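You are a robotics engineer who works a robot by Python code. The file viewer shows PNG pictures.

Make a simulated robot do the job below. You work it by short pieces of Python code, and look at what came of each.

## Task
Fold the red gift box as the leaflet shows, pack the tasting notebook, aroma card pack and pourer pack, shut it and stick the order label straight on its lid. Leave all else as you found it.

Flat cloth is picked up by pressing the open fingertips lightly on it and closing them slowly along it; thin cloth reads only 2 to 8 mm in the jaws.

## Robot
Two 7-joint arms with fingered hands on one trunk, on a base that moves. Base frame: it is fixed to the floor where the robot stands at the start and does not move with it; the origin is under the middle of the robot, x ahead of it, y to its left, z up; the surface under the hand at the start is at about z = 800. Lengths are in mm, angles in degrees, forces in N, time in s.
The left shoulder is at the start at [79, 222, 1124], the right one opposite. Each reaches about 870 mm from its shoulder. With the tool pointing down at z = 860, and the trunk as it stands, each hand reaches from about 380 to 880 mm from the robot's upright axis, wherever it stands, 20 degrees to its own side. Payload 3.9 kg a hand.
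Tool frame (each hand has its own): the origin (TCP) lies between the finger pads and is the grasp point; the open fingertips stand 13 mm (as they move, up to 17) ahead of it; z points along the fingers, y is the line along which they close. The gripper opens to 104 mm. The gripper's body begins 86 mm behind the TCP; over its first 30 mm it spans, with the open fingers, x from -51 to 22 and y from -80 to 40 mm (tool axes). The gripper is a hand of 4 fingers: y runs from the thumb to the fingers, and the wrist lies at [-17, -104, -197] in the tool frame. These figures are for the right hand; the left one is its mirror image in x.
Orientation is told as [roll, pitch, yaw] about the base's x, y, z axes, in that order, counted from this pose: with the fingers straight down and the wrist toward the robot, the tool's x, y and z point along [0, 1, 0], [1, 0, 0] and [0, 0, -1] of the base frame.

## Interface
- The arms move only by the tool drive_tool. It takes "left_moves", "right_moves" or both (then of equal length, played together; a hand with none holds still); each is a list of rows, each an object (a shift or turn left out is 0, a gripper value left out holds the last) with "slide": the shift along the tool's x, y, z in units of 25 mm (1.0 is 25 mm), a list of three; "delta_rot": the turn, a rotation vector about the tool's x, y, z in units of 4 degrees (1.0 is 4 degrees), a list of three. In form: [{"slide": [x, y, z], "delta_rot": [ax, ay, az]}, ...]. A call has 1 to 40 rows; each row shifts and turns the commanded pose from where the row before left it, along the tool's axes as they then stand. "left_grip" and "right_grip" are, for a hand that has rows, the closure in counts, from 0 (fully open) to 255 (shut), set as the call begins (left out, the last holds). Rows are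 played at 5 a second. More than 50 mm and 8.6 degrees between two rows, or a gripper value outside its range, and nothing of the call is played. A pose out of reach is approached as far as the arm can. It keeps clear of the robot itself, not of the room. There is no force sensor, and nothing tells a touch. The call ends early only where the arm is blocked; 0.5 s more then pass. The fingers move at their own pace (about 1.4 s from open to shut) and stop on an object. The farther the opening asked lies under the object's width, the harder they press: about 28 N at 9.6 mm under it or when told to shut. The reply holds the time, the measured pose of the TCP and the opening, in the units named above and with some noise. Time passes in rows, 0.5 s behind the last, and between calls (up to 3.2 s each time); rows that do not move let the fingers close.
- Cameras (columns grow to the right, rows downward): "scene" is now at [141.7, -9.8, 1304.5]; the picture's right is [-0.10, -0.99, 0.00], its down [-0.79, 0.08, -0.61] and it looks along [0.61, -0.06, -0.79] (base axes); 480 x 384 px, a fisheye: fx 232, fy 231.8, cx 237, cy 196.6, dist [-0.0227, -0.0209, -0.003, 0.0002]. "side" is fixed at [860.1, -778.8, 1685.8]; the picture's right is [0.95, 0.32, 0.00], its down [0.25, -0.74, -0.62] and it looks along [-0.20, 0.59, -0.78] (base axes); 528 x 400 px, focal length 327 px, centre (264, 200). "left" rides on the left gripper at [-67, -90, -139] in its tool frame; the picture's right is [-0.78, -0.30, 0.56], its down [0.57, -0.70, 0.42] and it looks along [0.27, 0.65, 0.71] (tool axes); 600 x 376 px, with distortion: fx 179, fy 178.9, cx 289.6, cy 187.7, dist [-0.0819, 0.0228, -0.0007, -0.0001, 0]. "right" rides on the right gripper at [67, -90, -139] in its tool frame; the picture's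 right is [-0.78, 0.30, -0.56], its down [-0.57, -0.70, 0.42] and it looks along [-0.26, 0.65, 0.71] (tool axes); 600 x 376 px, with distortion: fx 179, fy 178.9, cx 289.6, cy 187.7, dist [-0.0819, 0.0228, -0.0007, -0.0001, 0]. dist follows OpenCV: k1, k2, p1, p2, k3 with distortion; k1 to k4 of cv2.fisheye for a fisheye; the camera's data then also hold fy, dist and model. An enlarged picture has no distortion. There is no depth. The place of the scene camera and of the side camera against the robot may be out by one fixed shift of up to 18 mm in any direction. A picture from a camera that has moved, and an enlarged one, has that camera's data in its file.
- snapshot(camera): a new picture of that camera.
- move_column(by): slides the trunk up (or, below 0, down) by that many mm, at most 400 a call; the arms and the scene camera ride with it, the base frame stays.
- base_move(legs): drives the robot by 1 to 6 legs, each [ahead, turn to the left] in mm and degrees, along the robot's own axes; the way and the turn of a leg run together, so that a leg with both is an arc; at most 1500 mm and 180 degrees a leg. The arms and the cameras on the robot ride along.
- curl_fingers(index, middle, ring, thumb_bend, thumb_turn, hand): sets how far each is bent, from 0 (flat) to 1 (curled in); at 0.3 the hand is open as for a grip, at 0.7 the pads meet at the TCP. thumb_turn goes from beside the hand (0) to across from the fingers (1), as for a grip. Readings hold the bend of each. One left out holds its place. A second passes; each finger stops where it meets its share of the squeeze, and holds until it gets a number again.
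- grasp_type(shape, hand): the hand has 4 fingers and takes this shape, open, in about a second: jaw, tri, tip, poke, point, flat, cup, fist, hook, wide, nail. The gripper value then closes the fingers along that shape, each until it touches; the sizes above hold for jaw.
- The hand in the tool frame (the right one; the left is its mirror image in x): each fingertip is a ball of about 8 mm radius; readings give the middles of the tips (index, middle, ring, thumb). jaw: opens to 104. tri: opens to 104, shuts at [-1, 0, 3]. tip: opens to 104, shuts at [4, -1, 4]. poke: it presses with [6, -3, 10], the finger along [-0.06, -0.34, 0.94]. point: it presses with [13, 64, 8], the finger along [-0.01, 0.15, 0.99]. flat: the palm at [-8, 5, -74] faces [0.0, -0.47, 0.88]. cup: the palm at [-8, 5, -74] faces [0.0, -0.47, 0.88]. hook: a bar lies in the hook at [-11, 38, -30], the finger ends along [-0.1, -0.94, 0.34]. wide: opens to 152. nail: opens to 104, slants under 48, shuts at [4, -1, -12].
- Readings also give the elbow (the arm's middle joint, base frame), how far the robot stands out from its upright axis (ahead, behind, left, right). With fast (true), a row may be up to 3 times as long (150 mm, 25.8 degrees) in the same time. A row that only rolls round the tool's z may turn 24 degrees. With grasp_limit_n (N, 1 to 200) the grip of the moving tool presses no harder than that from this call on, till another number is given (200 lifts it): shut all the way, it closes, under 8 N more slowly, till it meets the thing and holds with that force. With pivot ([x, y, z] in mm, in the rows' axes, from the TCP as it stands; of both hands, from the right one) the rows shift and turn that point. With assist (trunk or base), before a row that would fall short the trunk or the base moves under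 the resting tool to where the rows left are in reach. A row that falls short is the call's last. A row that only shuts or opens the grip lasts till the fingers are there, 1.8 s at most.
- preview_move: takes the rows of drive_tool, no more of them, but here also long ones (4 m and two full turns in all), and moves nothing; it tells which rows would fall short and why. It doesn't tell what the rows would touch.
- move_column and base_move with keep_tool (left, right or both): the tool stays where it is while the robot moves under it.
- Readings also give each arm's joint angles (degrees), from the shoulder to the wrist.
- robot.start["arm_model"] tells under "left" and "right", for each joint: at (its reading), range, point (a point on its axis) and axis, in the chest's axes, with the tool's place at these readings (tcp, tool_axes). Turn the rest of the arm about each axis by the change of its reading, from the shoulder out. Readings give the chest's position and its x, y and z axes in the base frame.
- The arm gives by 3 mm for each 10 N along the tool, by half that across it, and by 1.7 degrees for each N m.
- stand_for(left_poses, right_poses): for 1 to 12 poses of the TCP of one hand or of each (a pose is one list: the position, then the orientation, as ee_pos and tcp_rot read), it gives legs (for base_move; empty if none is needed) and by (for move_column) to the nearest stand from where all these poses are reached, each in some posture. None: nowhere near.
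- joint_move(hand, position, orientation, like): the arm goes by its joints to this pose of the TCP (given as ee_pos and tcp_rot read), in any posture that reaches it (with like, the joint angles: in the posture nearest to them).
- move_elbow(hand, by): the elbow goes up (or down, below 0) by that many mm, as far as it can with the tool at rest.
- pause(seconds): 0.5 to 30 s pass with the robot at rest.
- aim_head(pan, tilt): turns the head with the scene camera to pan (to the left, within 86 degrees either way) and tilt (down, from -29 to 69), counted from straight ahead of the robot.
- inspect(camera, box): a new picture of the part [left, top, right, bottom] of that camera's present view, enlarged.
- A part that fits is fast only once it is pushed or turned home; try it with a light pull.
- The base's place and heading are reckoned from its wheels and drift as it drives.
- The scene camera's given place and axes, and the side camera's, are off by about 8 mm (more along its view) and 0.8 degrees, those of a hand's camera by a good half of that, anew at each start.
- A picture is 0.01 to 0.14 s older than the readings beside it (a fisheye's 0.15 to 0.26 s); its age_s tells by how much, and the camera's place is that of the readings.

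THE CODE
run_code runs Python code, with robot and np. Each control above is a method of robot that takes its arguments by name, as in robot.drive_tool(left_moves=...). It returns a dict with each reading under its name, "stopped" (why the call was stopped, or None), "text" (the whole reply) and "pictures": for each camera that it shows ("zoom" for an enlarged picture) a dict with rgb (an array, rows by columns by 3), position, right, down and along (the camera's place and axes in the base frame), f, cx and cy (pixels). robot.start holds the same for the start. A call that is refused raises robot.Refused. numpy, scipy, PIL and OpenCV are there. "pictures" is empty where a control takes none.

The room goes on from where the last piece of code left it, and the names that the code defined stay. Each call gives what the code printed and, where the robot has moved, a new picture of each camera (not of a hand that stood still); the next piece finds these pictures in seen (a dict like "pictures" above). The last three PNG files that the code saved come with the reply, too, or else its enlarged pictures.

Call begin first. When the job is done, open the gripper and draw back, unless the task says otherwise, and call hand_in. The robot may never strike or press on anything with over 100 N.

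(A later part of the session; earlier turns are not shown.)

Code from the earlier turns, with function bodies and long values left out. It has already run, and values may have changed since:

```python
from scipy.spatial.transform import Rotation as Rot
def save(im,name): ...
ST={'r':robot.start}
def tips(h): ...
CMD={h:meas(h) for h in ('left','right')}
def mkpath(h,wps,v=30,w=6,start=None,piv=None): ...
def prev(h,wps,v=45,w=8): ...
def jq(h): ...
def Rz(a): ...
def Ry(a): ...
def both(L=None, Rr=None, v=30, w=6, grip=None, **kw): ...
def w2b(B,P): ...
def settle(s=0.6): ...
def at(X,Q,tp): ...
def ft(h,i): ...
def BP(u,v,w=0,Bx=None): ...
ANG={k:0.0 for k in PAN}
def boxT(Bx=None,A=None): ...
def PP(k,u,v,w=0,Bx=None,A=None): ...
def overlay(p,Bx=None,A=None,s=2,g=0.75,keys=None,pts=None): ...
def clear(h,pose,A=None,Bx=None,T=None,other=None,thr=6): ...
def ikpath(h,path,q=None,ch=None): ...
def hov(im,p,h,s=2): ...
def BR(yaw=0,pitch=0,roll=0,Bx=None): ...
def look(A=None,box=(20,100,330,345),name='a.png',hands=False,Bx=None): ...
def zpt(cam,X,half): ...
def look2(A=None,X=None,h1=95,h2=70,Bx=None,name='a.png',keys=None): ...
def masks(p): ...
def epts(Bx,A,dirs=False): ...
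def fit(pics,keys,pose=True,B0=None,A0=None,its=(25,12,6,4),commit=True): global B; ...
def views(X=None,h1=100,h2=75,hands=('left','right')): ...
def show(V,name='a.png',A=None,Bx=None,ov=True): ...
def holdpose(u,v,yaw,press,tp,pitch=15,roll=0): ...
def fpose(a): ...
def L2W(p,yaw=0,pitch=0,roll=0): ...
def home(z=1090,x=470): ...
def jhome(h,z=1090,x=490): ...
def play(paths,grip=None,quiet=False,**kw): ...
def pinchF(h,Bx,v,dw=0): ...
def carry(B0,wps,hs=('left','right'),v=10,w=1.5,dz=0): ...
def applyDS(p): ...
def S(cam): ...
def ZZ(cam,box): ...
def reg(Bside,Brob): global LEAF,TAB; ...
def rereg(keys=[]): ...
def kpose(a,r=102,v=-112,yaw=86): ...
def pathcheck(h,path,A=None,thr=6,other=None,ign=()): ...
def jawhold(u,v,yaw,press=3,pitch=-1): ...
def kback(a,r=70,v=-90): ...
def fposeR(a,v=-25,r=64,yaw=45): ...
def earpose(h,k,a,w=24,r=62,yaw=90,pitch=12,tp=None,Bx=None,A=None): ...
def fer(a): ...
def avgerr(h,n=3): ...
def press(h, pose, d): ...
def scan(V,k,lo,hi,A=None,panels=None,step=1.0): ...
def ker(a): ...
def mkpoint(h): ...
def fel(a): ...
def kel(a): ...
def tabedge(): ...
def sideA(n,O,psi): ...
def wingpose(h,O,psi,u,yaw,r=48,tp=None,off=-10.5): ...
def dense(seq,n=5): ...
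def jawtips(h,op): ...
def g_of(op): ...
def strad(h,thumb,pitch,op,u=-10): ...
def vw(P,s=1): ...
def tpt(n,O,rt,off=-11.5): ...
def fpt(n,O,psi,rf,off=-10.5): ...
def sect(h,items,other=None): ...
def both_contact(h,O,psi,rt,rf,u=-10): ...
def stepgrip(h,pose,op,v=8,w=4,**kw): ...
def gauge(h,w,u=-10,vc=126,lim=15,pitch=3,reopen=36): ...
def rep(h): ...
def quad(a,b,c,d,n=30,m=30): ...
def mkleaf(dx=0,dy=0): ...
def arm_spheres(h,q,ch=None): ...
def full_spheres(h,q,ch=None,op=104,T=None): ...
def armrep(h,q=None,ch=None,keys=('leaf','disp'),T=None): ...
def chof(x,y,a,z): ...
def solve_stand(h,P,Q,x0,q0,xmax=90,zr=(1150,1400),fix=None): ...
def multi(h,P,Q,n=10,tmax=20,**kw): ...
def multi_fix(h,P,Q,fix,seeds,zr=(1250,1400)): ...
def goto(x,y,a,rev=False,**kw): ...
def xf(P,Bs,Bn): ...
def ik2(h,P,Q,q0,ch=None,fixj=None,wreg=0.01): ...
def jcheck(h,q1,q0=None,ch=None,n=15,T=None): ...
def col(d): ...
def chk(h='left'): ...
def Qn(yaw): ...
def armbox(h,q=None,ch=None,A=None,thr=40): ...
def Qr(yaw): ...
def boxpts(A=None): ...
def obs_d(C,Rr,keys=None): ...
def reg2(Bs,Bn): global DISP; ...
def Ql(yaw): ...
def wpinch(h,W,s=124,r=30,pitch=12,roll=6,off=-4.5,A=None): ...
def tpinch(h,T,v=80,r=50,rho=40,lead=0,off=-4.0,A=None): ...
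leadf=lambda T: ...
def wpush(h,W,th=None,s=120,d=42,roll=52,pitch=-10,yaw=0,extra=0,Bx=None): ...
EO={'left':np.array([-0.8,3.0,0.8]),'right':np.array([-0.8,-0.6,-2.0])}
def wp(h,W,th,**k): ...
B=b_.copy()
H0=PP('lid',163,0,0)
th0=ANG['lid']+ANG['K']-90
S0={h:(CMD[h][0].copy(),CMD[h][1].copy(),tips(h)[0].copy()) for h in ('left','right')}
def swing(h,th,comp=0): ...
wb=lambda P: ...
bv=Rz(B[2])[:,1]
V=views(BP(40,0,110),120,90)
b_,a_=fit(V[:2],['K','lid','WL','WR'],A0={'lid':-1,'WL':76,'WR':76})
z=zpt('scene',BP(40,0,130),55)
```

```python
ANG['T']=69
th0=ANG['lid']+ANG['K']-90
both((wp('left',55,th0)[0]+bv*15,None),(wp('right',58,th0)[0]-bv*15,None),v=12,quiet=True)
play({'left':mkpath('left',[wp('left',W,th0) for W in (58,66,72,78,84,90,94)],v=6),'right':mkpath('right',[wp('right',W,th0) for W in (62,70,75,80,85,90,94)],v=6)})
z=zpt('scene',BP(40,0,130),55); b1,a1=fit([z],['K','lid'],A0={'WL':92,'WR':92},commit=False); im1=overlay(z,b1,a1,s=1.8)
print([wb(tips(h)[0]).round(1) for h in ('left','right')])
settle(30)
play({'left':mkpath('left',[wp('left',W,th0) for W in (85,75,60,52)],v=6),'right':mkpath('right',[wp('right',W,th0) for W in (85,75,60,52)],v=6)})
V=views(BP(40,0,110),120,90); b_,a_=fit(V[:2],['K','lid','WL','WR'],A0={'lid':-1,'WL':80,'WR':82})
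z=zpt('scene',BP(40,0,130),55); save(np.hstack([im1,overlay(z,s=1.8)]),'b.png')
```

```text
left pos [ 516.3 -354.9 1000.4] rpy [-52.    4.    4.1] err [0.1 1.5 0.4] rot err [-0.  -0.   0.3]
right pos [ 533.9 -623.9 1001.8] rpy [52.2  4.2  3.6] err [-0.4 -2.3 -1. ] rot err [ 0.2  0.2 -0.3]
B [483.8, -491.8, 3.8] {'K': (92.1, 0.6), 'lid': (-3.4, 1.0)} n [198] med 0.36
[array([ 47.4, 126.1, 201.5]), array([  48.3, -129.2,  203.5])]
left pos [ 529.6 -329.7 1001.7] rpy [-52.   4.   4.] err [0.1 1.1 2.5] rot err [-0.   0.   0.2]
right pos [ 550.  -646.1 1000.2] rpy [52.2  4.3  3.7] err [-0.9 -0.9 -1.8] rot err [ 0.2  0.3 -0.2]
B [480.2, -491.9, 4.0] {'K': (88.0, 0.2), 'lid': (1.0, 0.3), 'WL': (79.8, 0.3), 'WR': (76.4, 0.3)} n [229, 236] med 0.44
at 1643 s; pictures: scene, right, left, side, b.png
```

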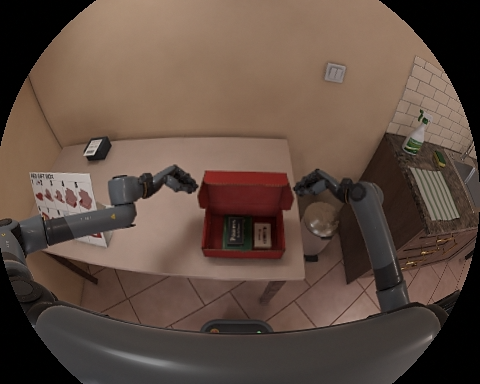

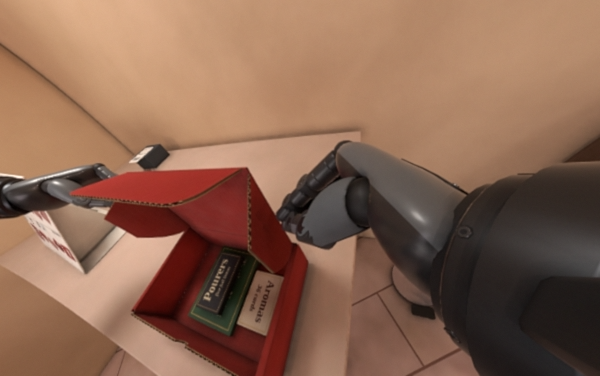

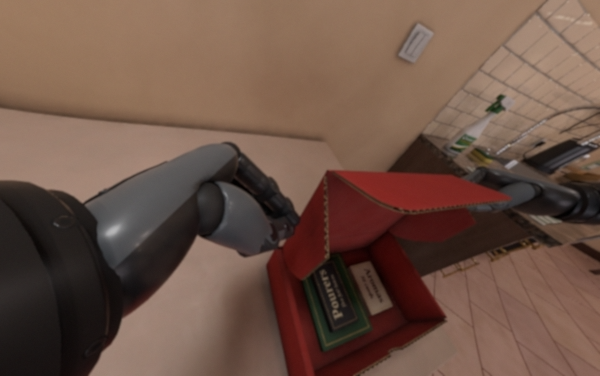

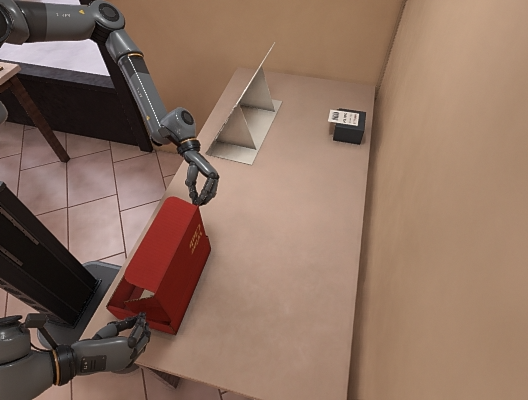

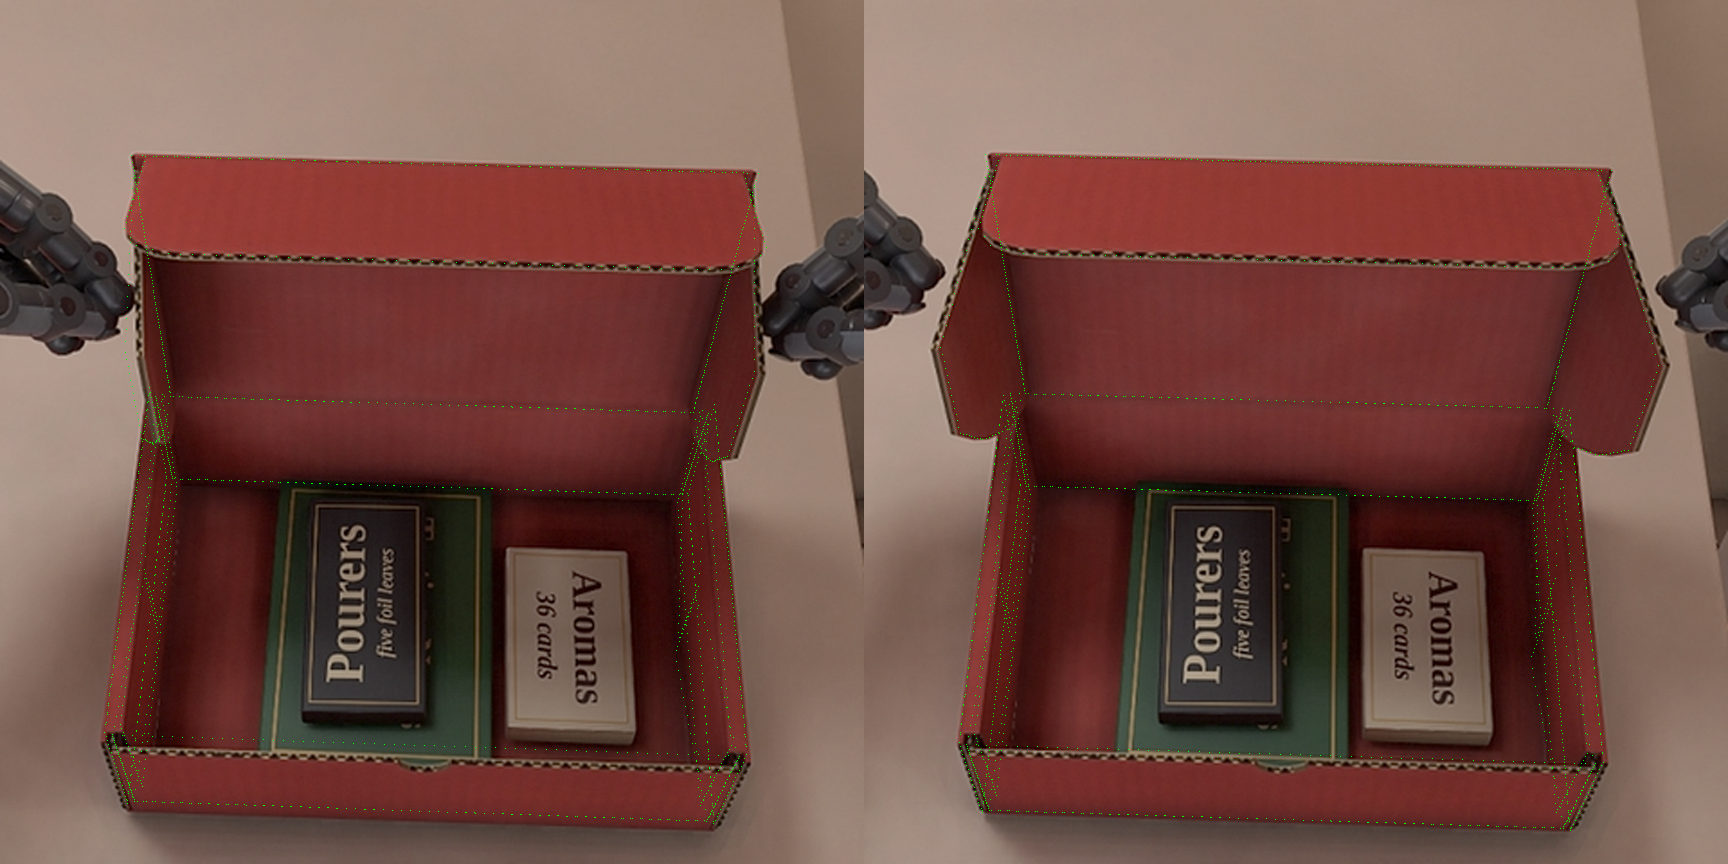

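```python
def ridgeQ(h,gam_,beta=25,psi=20,Bx=None):
    sg=1 if h=='right' else -1; g,b=np.radians(gam_),np.radians(beta)
    y=np.array([np.sin(g)*np.cos(b),sg*np.sin(b),np.cos(g)*np.cos(b)]); z=np.array([-np.sin(g)*np.sin(b),sg*np.cos(b),-np.cos(g)*np.sin(b)])
    Q=np.c_[np.cross(y,z),y,z]@Ry(-sg*psi)
    return Rz((B if Bx is None else Bx)[2])@Q
def ridge(h,th,op=56,gam0=35,co=1.0,beta=25,psi=20,r=10,down=0,vth=129.0,T=None,Bx=None):
    Bx=B if Bx is None else Bx; sg=1 if h=='right' else -1
    A={'lid':th-(ANG['K']-90)}; T=jawtips(h,op) if T is None else T
    Q=ridgeQ(h,gam0-co*th,beta,psi,Bx); X=PP('T',326.5+r,0,-10+down,Bx,A)
    p=at(X,Q,T[0]); bv=Rz(Bx[2])[:,1]; vt=(p+Q@T[3]-np.r_[Bx[:2],0])@bv
    return p+bv*(-sg*vth-vt),Q
def inlid(P,A=None,Bx=None):
    Tk=boxT(Bx,A)['lid']; return ((np.c_[P,np.ones(len(P))]@np.linalg.inv(Tk).T)[:,:3]-[163,0,0]).round(0)
for psi in (0,20,35):
  for h in ('left','right'):
    q=jq(h)
    for th in (-1,15,30,48):
        t=ridge(h,th,psi=psi); A={'lid':th+2,'WL':91,'WR':91}; T=jawtips(h,56); q,e=ik2(h,*t,q)
        if th in(-1,48): print(psi,h,th,clear(h,t,A,T=T,thr=8),armbox(h,q,A=A,thr=25),armrep(h,q,T=T)['leaf'],q.round(0),round(e,1))
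    print(inlid(t[0]+T@t[1].T,A).tolist(), 'z',t[1][:,2].round(2))
```

```text
0 left -1 ['lid:middle3 2', 'T:index3 0', 'WL:thumb2 -1'] {} ('wr', 116) [ 43.  36. -81.  43.  16.  81.  80.] 0.0
0 left 48 ['lid:middle3 2', 'T:index3 0', 'WL:thumb2 -1'] {} ('wr', 114) [ 29.  44. -74.  59.  -0.  83.  26.] 0.0
[[176.0, 97.0, 6.0], [165.0, 96.0, -11.0], [154.0, 100.0, -30.0], [118.0, 129.0, 35.0]] z [ 0.2 -0.9 -0.4]
0 right -1 ['lid:middle3 2', 'T:index3 0', 'WR:thumb2 -1'] {} ('index3', 589) [ 27.  14.  16.  55. 106. -96. -59.] 0.0
0 right 48 ['lid:middle3 2', 'T:index3 0', 'WR:thumb2 -1'] {} ('middle3', 592) [   9.    9.   17.   72.  106. -109. -107.] 0.0
[[176.0, -97.0, 6.0], [165.0, -96.0, -11.0], [154.0, -100.0, -30.0], [118.0, -129.0, 35.0]] z [ 0.   0.9 -0.4]
20 left -1 ['lid:middle3 3', 'T:index3 0', 'WL:thumb2 -1'] {} ('wr', 116) [ 32.  51. -67.  75.  10.  51.  67.] 0.0
20 left 48 ['lid:middle3 3', 'T:index3 0', 'WL:thumb2 -1'] {} ('wr', 129) [ 12.  44. -58.  71.  -0.  72.  12.] 0.0
[[176.0, 94.0, 6.0], [168.0, 100.0, -12.0], [161.0, 110.0, -30.0], [120.0, 129.0, 35.0]] z [ 0.5 -0.8 -0.3]
20 right -1 ['lid:middle3 3', 'T:index3 0', 'WR:thumb2 -1'] {} ('index3', 586) [ 10.  15.   9.  84. 103. -76. -58.] 0.0
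20 right 48 ['lid:middle3 3', 'T:index3 0', 'WR:thumb2 -1'] {} ('index3', 592) [  -3.    6.   16.   82.  113.  -96. -119.] 0.0
[[176.0, -94.0, 6.0], [168.0, -100.0, -12.0], [161.0, -110.0, -30.0], [120.0, -129.0, 35.0]] z [ 0.4  0.9 -0.3]
35 left -1 ['lid:middle3 4', 'T:index3 0', 'WL:thumb2 -1'] {} ('wr', 146) [ 19.  52. -53.  89.   4.  31.  58.] 0.0
35 left 48 ['lid:middle3 4', 'T:index3 0', 'WL:thumb2 -1'] {} ('wr', 158) [ -0.  36. -45.  75.  -5.  69.   3.] 0.0
[[176.0, 92.0, 6.0], [171.0, 103.0, -11.0], [167.0, 117.0, -28.0], [121.0, 129.0, 36.0]] z [ 0.7 -0.7 -0.2]
35 right -1 ['lid:middle3 4', 'T:index3 0', 'WR:thumb2 -1'] {} ('index3', 584) [  0.  23.   0.  99. 103. -54. -60.] 0.0
35 right 48 ['lid:middle3 4', 'T:index3 0', 'WR:thumb2 -1'] {} ('index3', 590) [ -11.    6.   13.   86.  122.  -86. -132.] 0.0
[[176.0, -92.0, 6.0], [171.0, -103.0, -11.0], [167.0, -117.0, -28.0], [121.0, -129.0, 36.0]] z [ 0.6  0.8 -0.2]
at 1643 s; pictures: none, as the robot has not moved
```

```python
RP=dict(psi=22,gam0=34,co=0.9)
th0=ANG['lid']+ANG['K']-90; bv=Rz(B[2])[:,1]
W={}
for h,sg in (('left',1),('right',-1)):
    t=ridge(h,th0,**RP); W[h]=[(CMD[h][0]+sg*bv*55+[0,0,15],None),(t[0]+sg*bv*75+[0,0,10],t[1])]
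    pathcheck(h,mkpath(h,W[h],v=15,w=6),thr=20)
    prev(h,W[h]+[t]+[ridge(h,th,**RP) for th in (15,30,48)])
play({h:mkpath(h,W[h][:1],v=15) for h in W},quiet=True)
print(armrep('left'))
play({h:mkpath(h,W[h][1:],v=15,w=5) for h in W},grip={h:g_of(56) for h in W},grasp_limit_n=50)
print(armrep('left'),jq('left'),jq('right'))
EO={h:avgerr(h,2) for h in W}; print(EO); TT={h:np.array(ST['r'][h+'_fingertips']) for h in W}; print(TT)
for h in W:
    t=ridge(h,th0,T=TT[h],**RP); print(inlid(t[0]+TT[h]@t[1].T).tolist(),clear(h,t,{'WL':91,'WR':91},thr=8))
```

```text
left n 15 {}
every row is in reach
left fingertips at the last pose, as now bent (base frame): [[431.0, -385.0, 968.0], [446.0, -377.0, 973.0], [461.0, -368.0, 982.0], [437.0, -378.0, 967.0]]
right n 15 {}
every row is in reach
right fingertips at the last pose, as now bent (base frame): [[446.0, -603.0, 967.0], [462.0, -609.0, 972.0], [478.0, -617.0, 980.0], [454.0, -610.0, 966.0]]
{'leaf': ('wr', 114), 'disp': ('palm', 513), 'box': ('index3', 18), 'lwall': ('fore', 626), 'bwall': ('palm', 430)}
left pos [ 538.4 -296.  1040.5] rpy [-36.6 -47.8 -35.3] err [-0.9  1.1  1. ] rot err [0.2 0.1 0. ]
right pos [ 566.1 -676.3 1039.6] rpy [ 36.7 -48.1  43. ] err [0.2 0.2 0.1] rot err [ 0.  -0.1 -0.3]
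{'leaf': ('wr', 47), 'disp': ('wr', 450), 'box': ('thumb2', 29), 'lwall': ('fore', 672), 'bwall': ('ring1', 408)} [ 26.9  55.9 -59.1  71.8   4.   57.7  71.2] [  9.9  23.   13.4  80.8 110.1 -79.1 -60.8]
{'left': array([-1.1,  1.2,  1.3]), 'right': array([-0.2,  0.1,  0.3])}
{'left': array([[-10.2,  34.5,   3.6],
       [ 12.1,  36.2,   4.3],
       [ 32.9,  35.6,   0.5],
       [  0.6, -37.1,   3.2]]), 'right': array([[ 10. ,  36.1,   4.8],
       [-11.5,  34.8,   4.7],
       [-32.7,  35.5,   0.5],
       [ -0.2, -36.6,   2.9]])}
[[176.0, 95.0, 6.0], [169.0, 101.0, -14.0], [162.0, 112.0, -31.0], [119.0, 129.0, 33.0]] ['lid:middle3 6', 'T:index3 0', 'WL:thumb2 -1']
[[176.0, -93.0, 6.0], [167.0, -101.0, -12.0], [162.0, -112.0, -30.0], [119.0, -129.0, 34.0]] ['lid:middle3 3', 'T:index3 0', 'WR:thumb2 -1']
at 1650 s; pictures: scene, right, left, side
```

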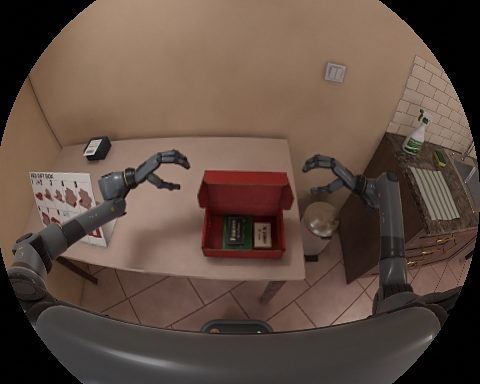

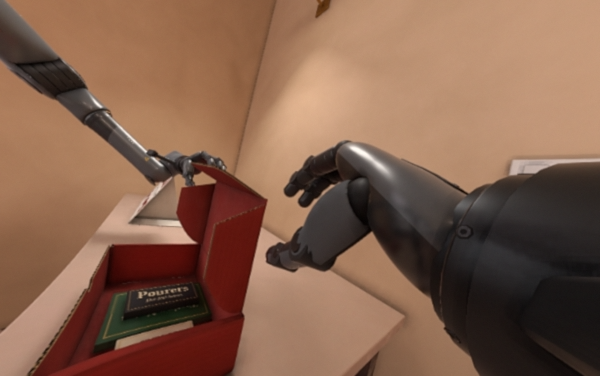

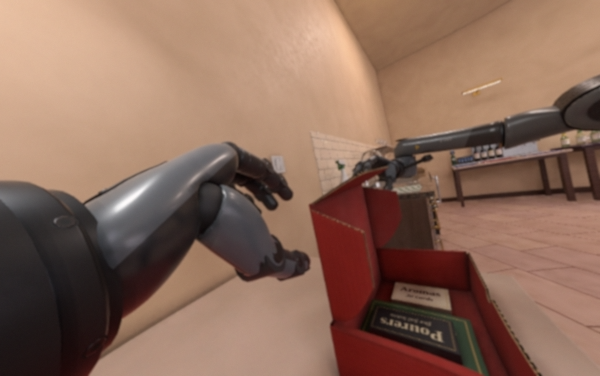

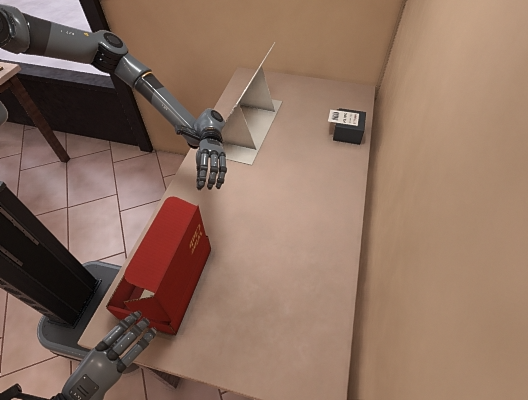

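```python
RP.update(r=13)
VT={'left':129.5,'right':128.5}
def rg(h,th,down=0,dv=0,**k):
    p,Q=ridge(h,th,T=TT[h],down=down,vth=VT[h]+dv,**{**RP,**k}); return p-EO[h],Q
play({h:mkpath(h,[rg(h,th0,-7,25)],v=12) for h in W},quiet=True)
play({h:mkpath(h,[rg(h,th0,-7,0)],v=4) for h in W})
print([inlid(tips(h)).tolist() for h in W],[ST['r'][h+'_fingertips'] for h in W])
V=views(BP(40,0,130),120,90); b_,a_=fit(V[:2],['K','lid'],A0={'WL':91,'WR':91},commit=False); show(V,A=a_,Bx=b_)
z=zpt('scene',BP(40,0,130),55); save(overlay(z,b_,a_,s=2.4),'b.png')
```

```text
left pos [ 546.8 -369.2 1038.4] rpy [-36.8 -47.7 -35.2] err [0.4 2.7 2. ] rot err [ 0.2  0.3 -0. ]
right pos [ 561.  -602.6 1036. ] rpy [ 36.5 -48.   43. ] err [ 0.5 -0.6 -1. ] rot err [-0.2 -0.1 -0.4]
[[[185.0, 97.0, 4.0], [177.0, 103.0, -16.0], [170.0, 113.0, -33.0], [127.0, 131.0, 32.0]], [[183.0, -93.0, 5.0], [174.0, -101.0, -12.0], [168.0, -112.0, -31.0], [126.0, -130.0, 35.0]]] [[[-10.2, 34.5, 3.6], [12.1, 36.2, 4.3], [32.9, 35.6, 0.5], [0.6, -37.1, 3.2]], [[10.0, 36.1, 4.8], [-11.5, 34.8, 4.7], [-32.7, 35.5, 0.5], [0.7, -37.0, 2.2]]]
B [480.1, -491.9, 3.9] {'K': (88.1, 0.3), 'lid': (0.4, 0.4)} n [212, 238] med 0.47
at 1653 s; pictures: scene, right, left, side, a.png, b.png
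```

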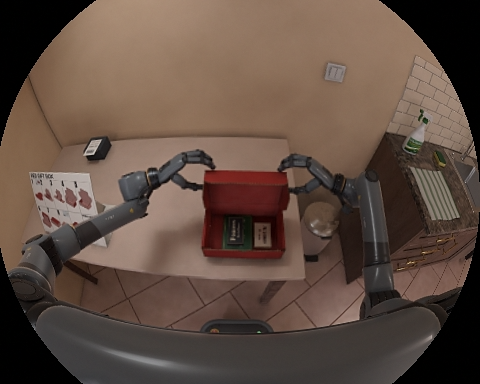

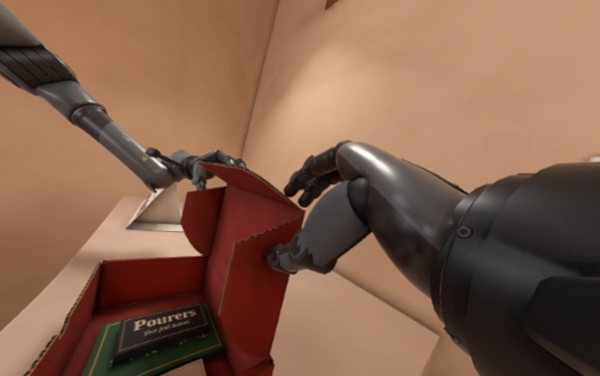

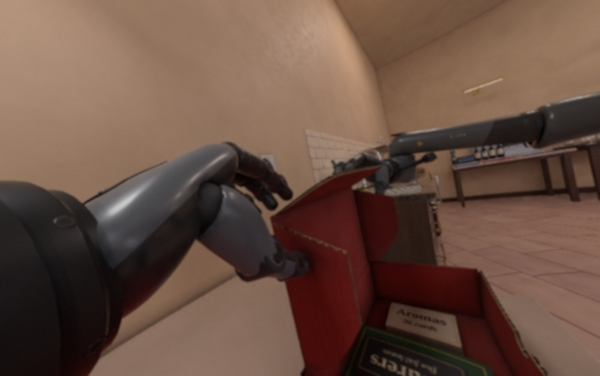

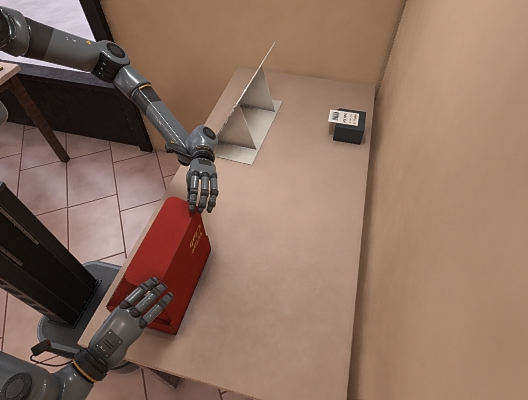

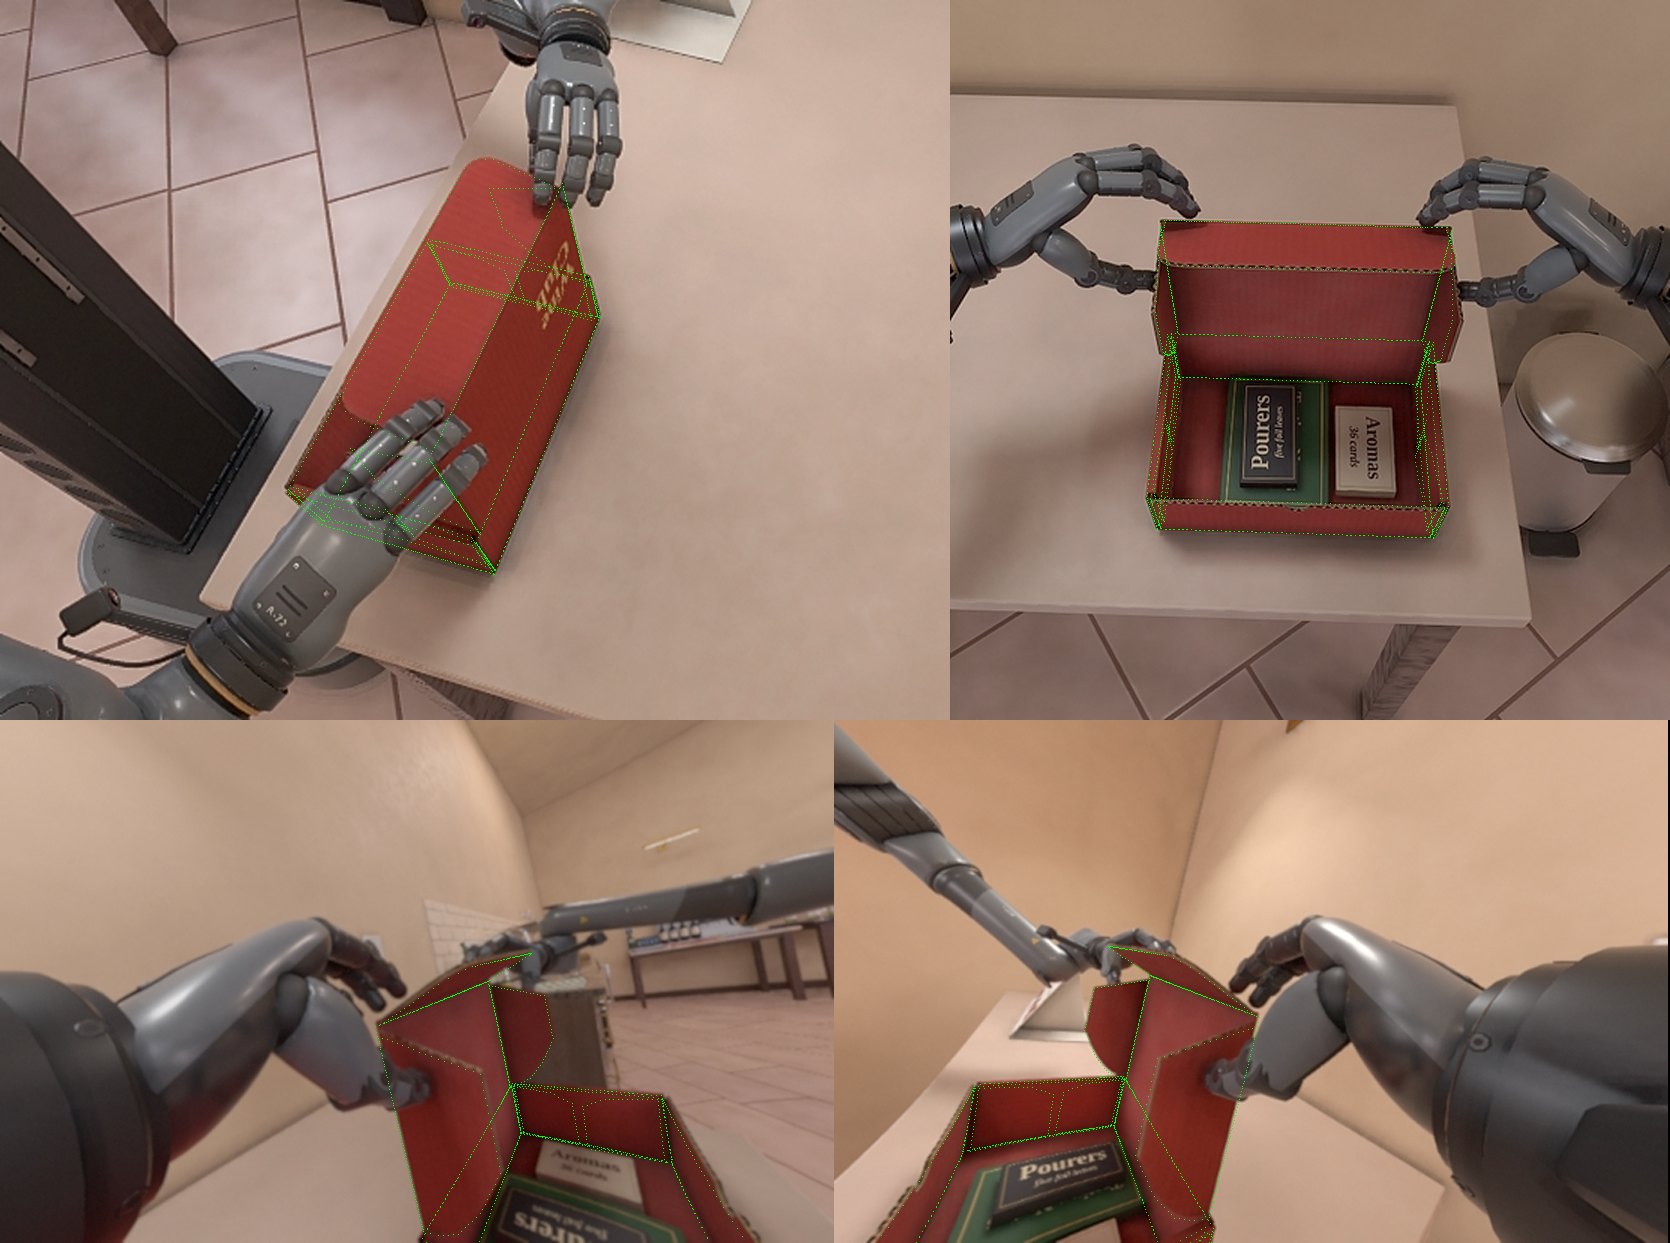

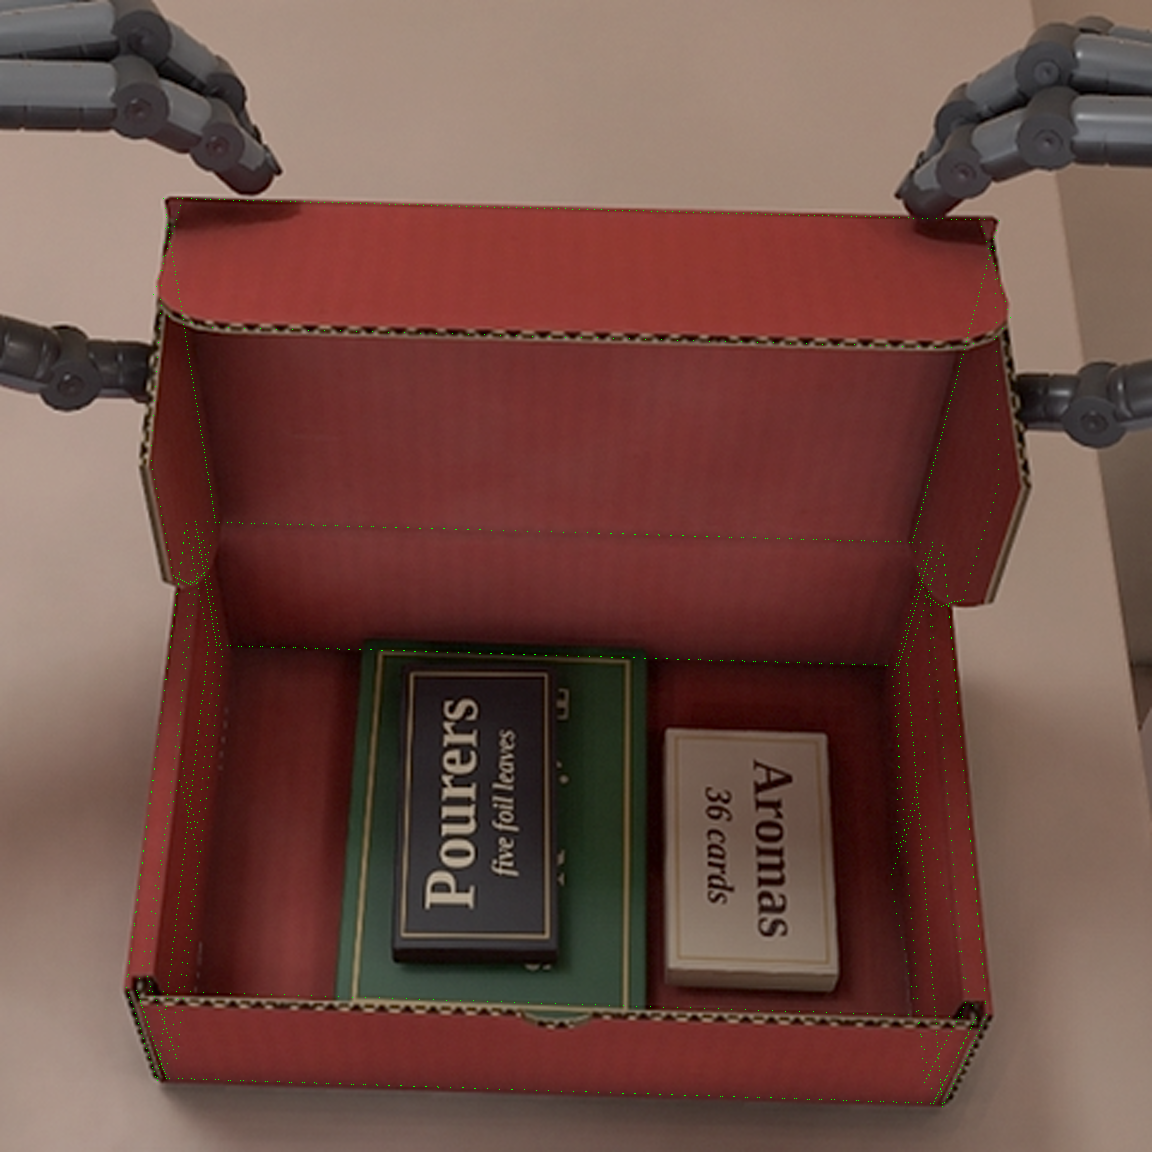

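```python
VT={'left':127.3,'right':123.8}; RP.update(r=16)
EO['left']=np.array([-0.5,1.2,2.0]); EO['right']=np.array([0,0.1,-0.3])
play({h:mkpath(h,[rg(h,th0,-3),rg(h,th0,2),rg(h,3,4),rg(h,7,5),rg(h,10,5)],v=4,w=3) for h in W})
print([inlid(tips(h),{'lid':12}).tolist() for h in W],[ST['r'][h+'_fingertips'] for h in W])
V=views(BP(40,0,130),120,90); b_,a_=fit(V[:2],['K','lid','T'],A0={'WL':92,'WR':92,'lid':10},commit=False); show(V,A=a_,Bx=b_)
z=zpt('scene',BP(20,0,130),55); save(overlay(z,b_,a_,s=2.4),'b.png')
```

```text
left pos [ 510.1 -374.3 1023.5] rpy [-26.2 -55.  -43.4] err [-0.6  2.3  4.1] rot err [-0.   0.3  0.1]
right pos [ 523.8 -600.7 1022.2] rpy [ 25.9 -55.4  51.6] err [-1.1 -0.9  1.1] rot err [ 0.2 -0.1 -0.1]
[[[177.0, 93.0, 11.0], [168.0, 100.0, -7.0], [161.0, 111.0, -24.0], [119.0, 128.0, 41.0]], [[176.0, -89.0, 14.0], [166.0, -97.0, -4.0], [160.0, -107.0, -22.0], [117.0, -125.0, 43.0]]] [[[-9.8, 36.0, 4.0], [12.1, 36.2, 4.3], [32.9, 35.6, 0.5], [0.6, -37.1, 3.2]], [[10.0, 36.1, 4.8], [-11.5, 34.8, 4.7], [-32.7, 35.5, 0.5], [-1.1, -37.1, 3.4]]]
B [480.2, -492.2, 4.0] {'K': (88.8, 0.4), 'lid': (13.7, 0.6), 'T': (68.0, 0.5)} n [184, 180] med 0.56
at 1656 s; pictures: scene, right, left, side, a.png, b.png
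```

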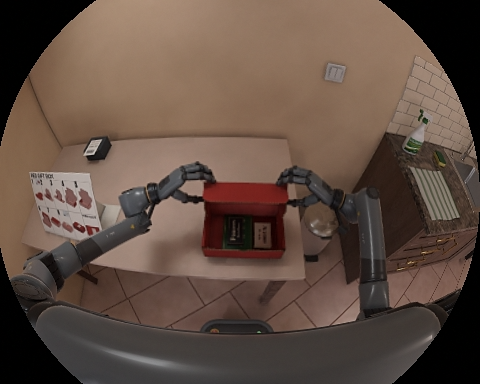

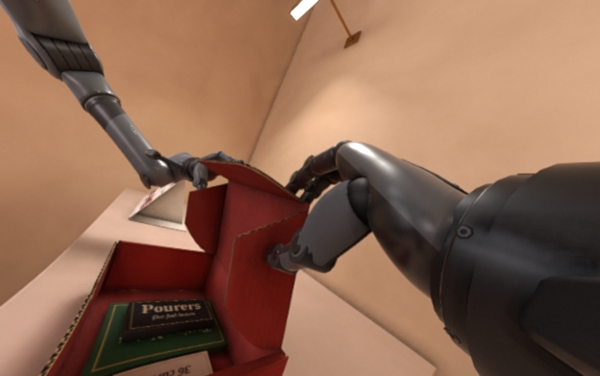

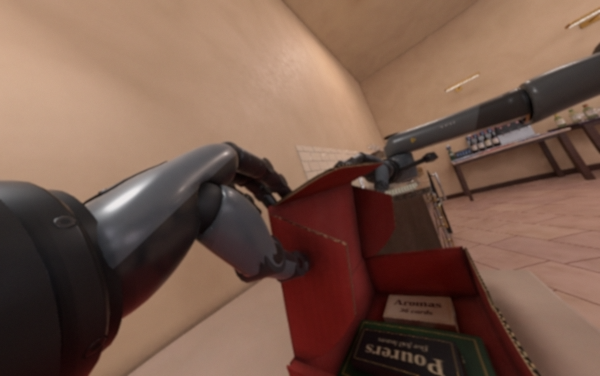

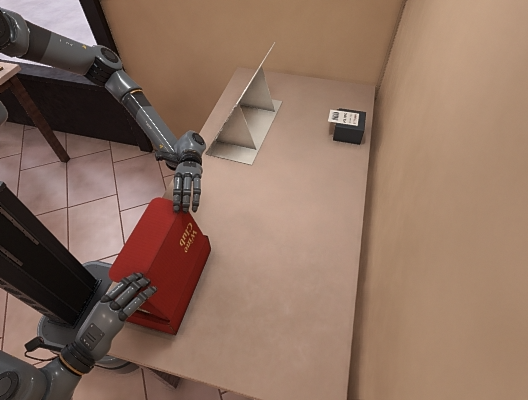

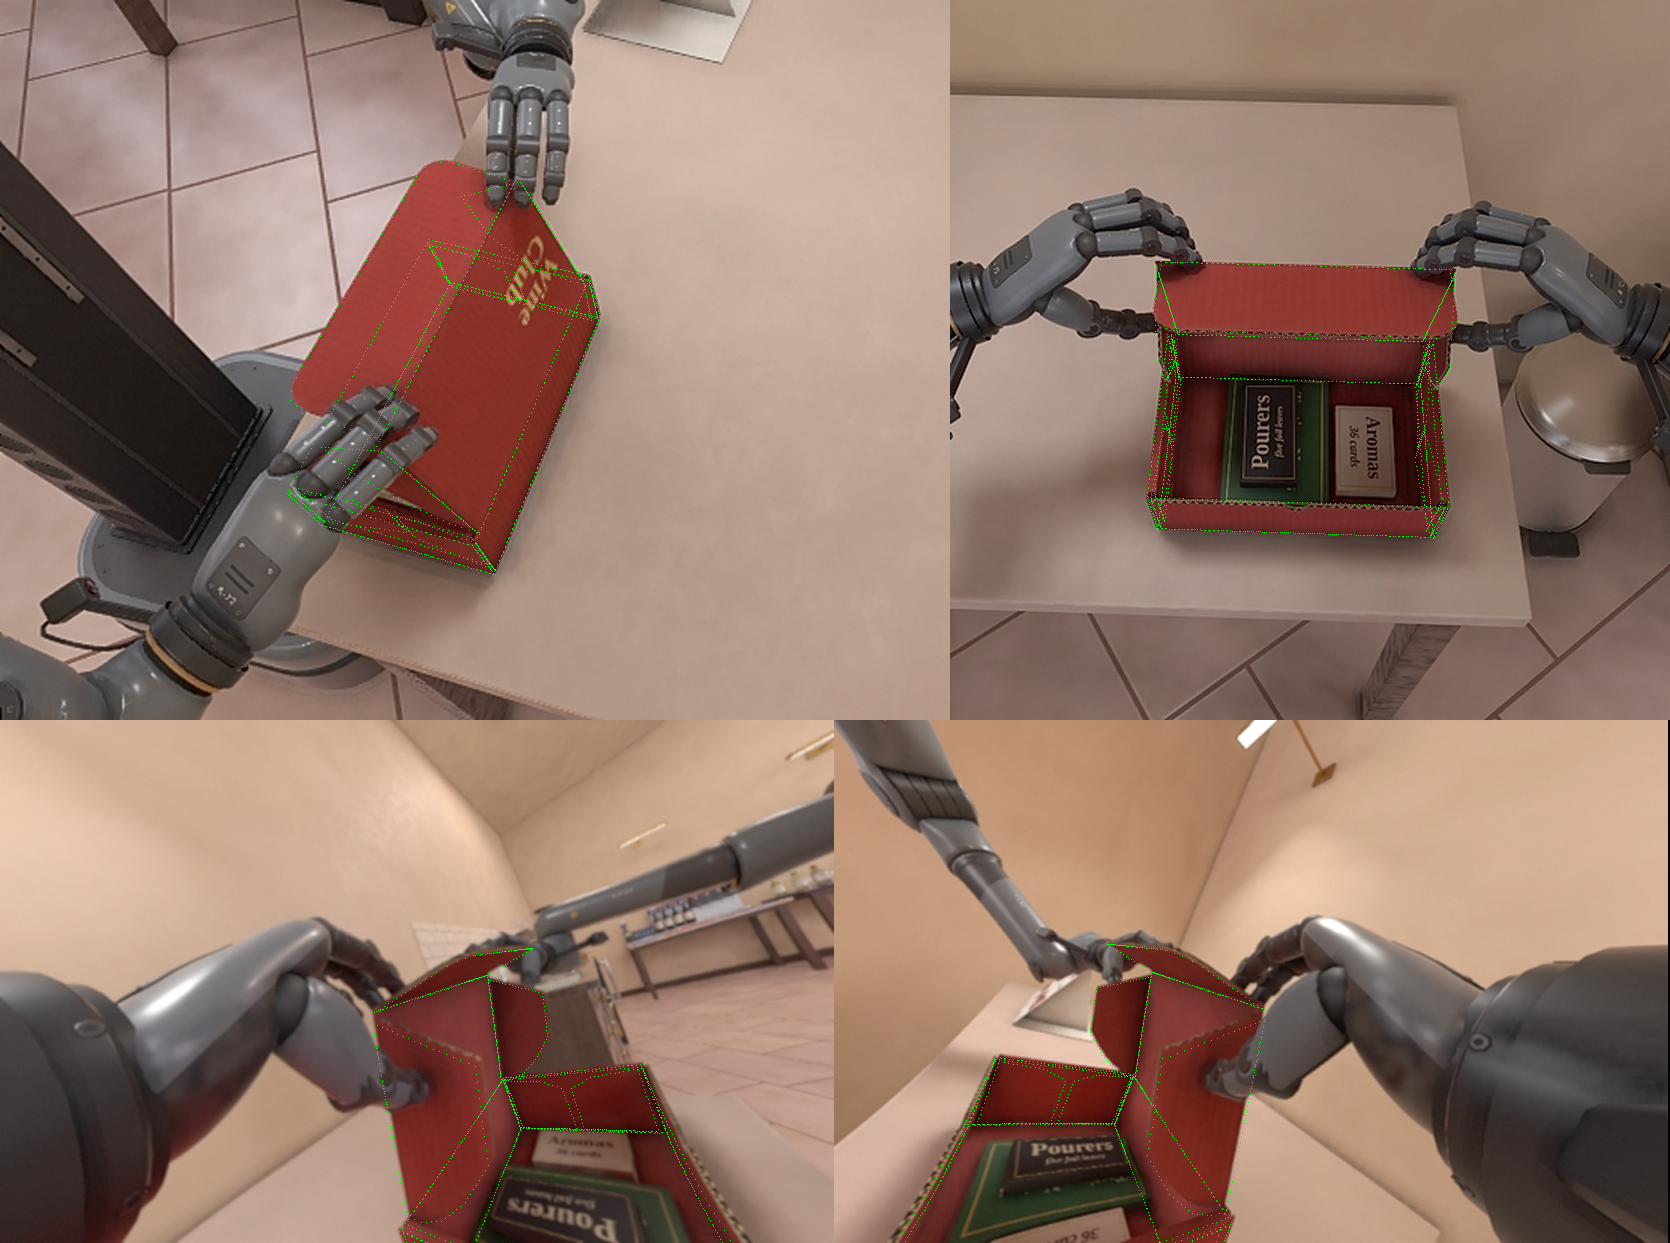

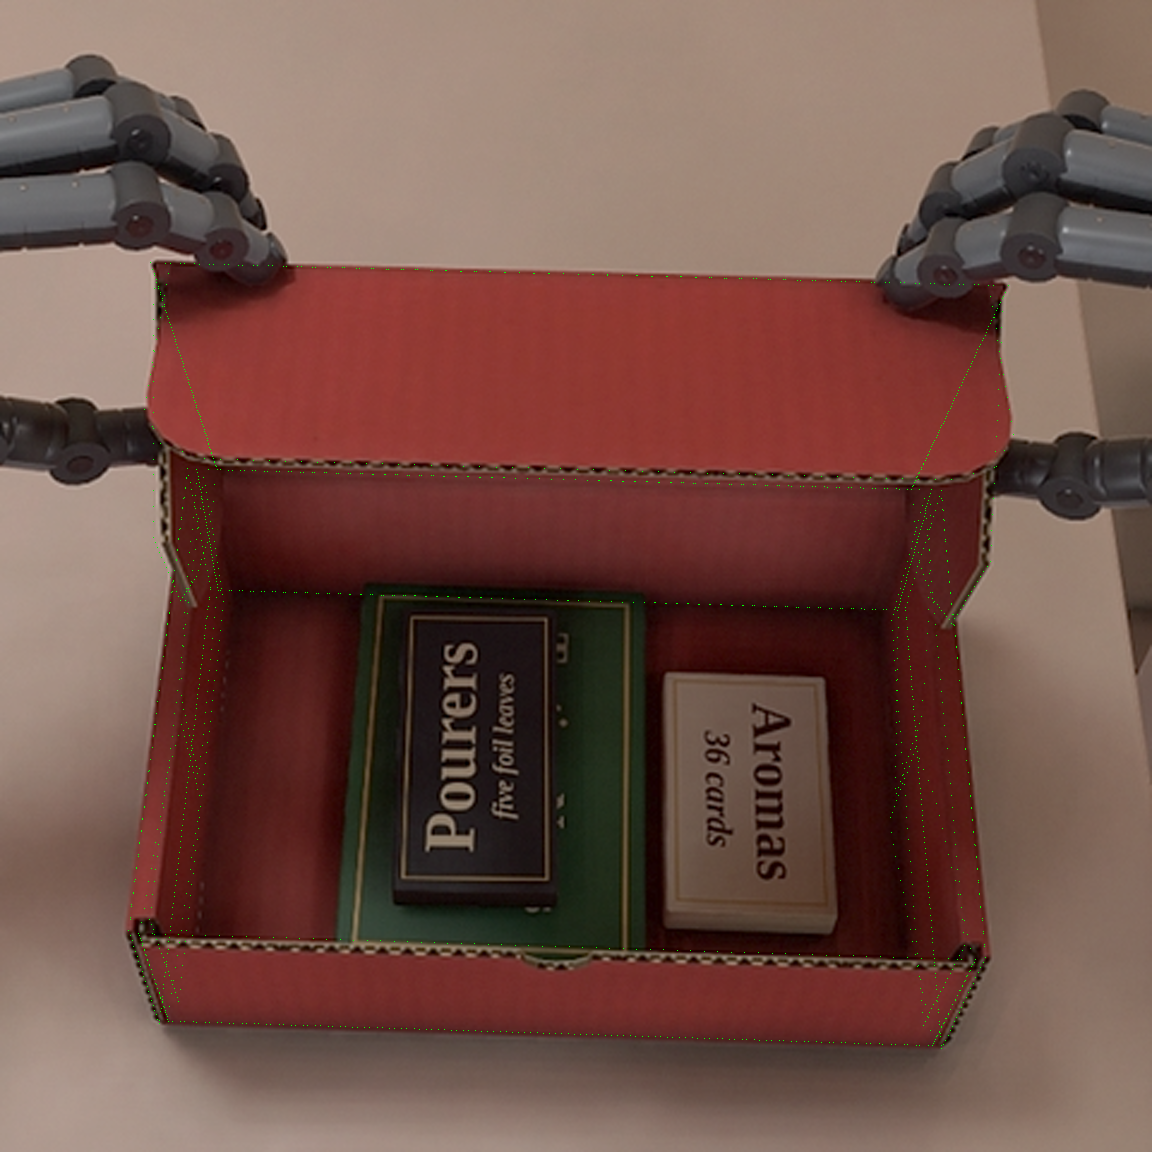

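```python
play({h:mkpath(h,[rg(h,th,5) for th in (14,18,22,26,30)],v=5,w=3) for h in W})
print([inlid(tips(h),{'lid':33}).tolist() for h in W],[ST['r'][h+'_fingertips'] for h in W])
V=views(BP(20,0,110),120,90); b_,a_=fit(V[:2],['K','lid','T'],A0={'WL':92,'WR':92,'lid':33},commit=False); show(V,A=a_,Bx=b_)
```

```text
left pos [ 462.  -378.1  997.2] rpy [  6.1 -64.3 -71.5] err [-2.8  1.7  2.7] rot err [-0.1 -0.2  0.1]
right pos [ 477.3 -602.4  997.7] rpy [ -5.6 -64.4  79.3] err [-2.   0.6  1.9] rot err [0.3 0.  0.1]
[[[177.0, 92.0, 10.0], [166.0, 101.0, -6.0], [156.0, 113.0, -21.0], [121.0, 127.0, 43.0]], [[177.0, -88.0, 11.0], [167.0, -95.0, -6.0], [160.0, -106.0, -24.0], [122.0, -123.0, 44.0]]] [[[-9.9, 36.9, 4.2], [11.3, 34.3, 4.1], [32.3, 30.6, -0.2], [-0.7, -36.3, 2.9]], [[10.3, 35.3, 4.0], [-11.5, 34.8, 4.7], [-32.7, 35.5, 0.5], [0.5, -36.9, 2.5]]]
B [480.1, -492.1, 4.1] {'K': (88.2, 0.1), 'lid': (35.0, 0.2), 'T': (66.1, 0.3)} n [195, 171] med 0.44
at 1659 s; pictures: scene, right, left, side, a.png
```

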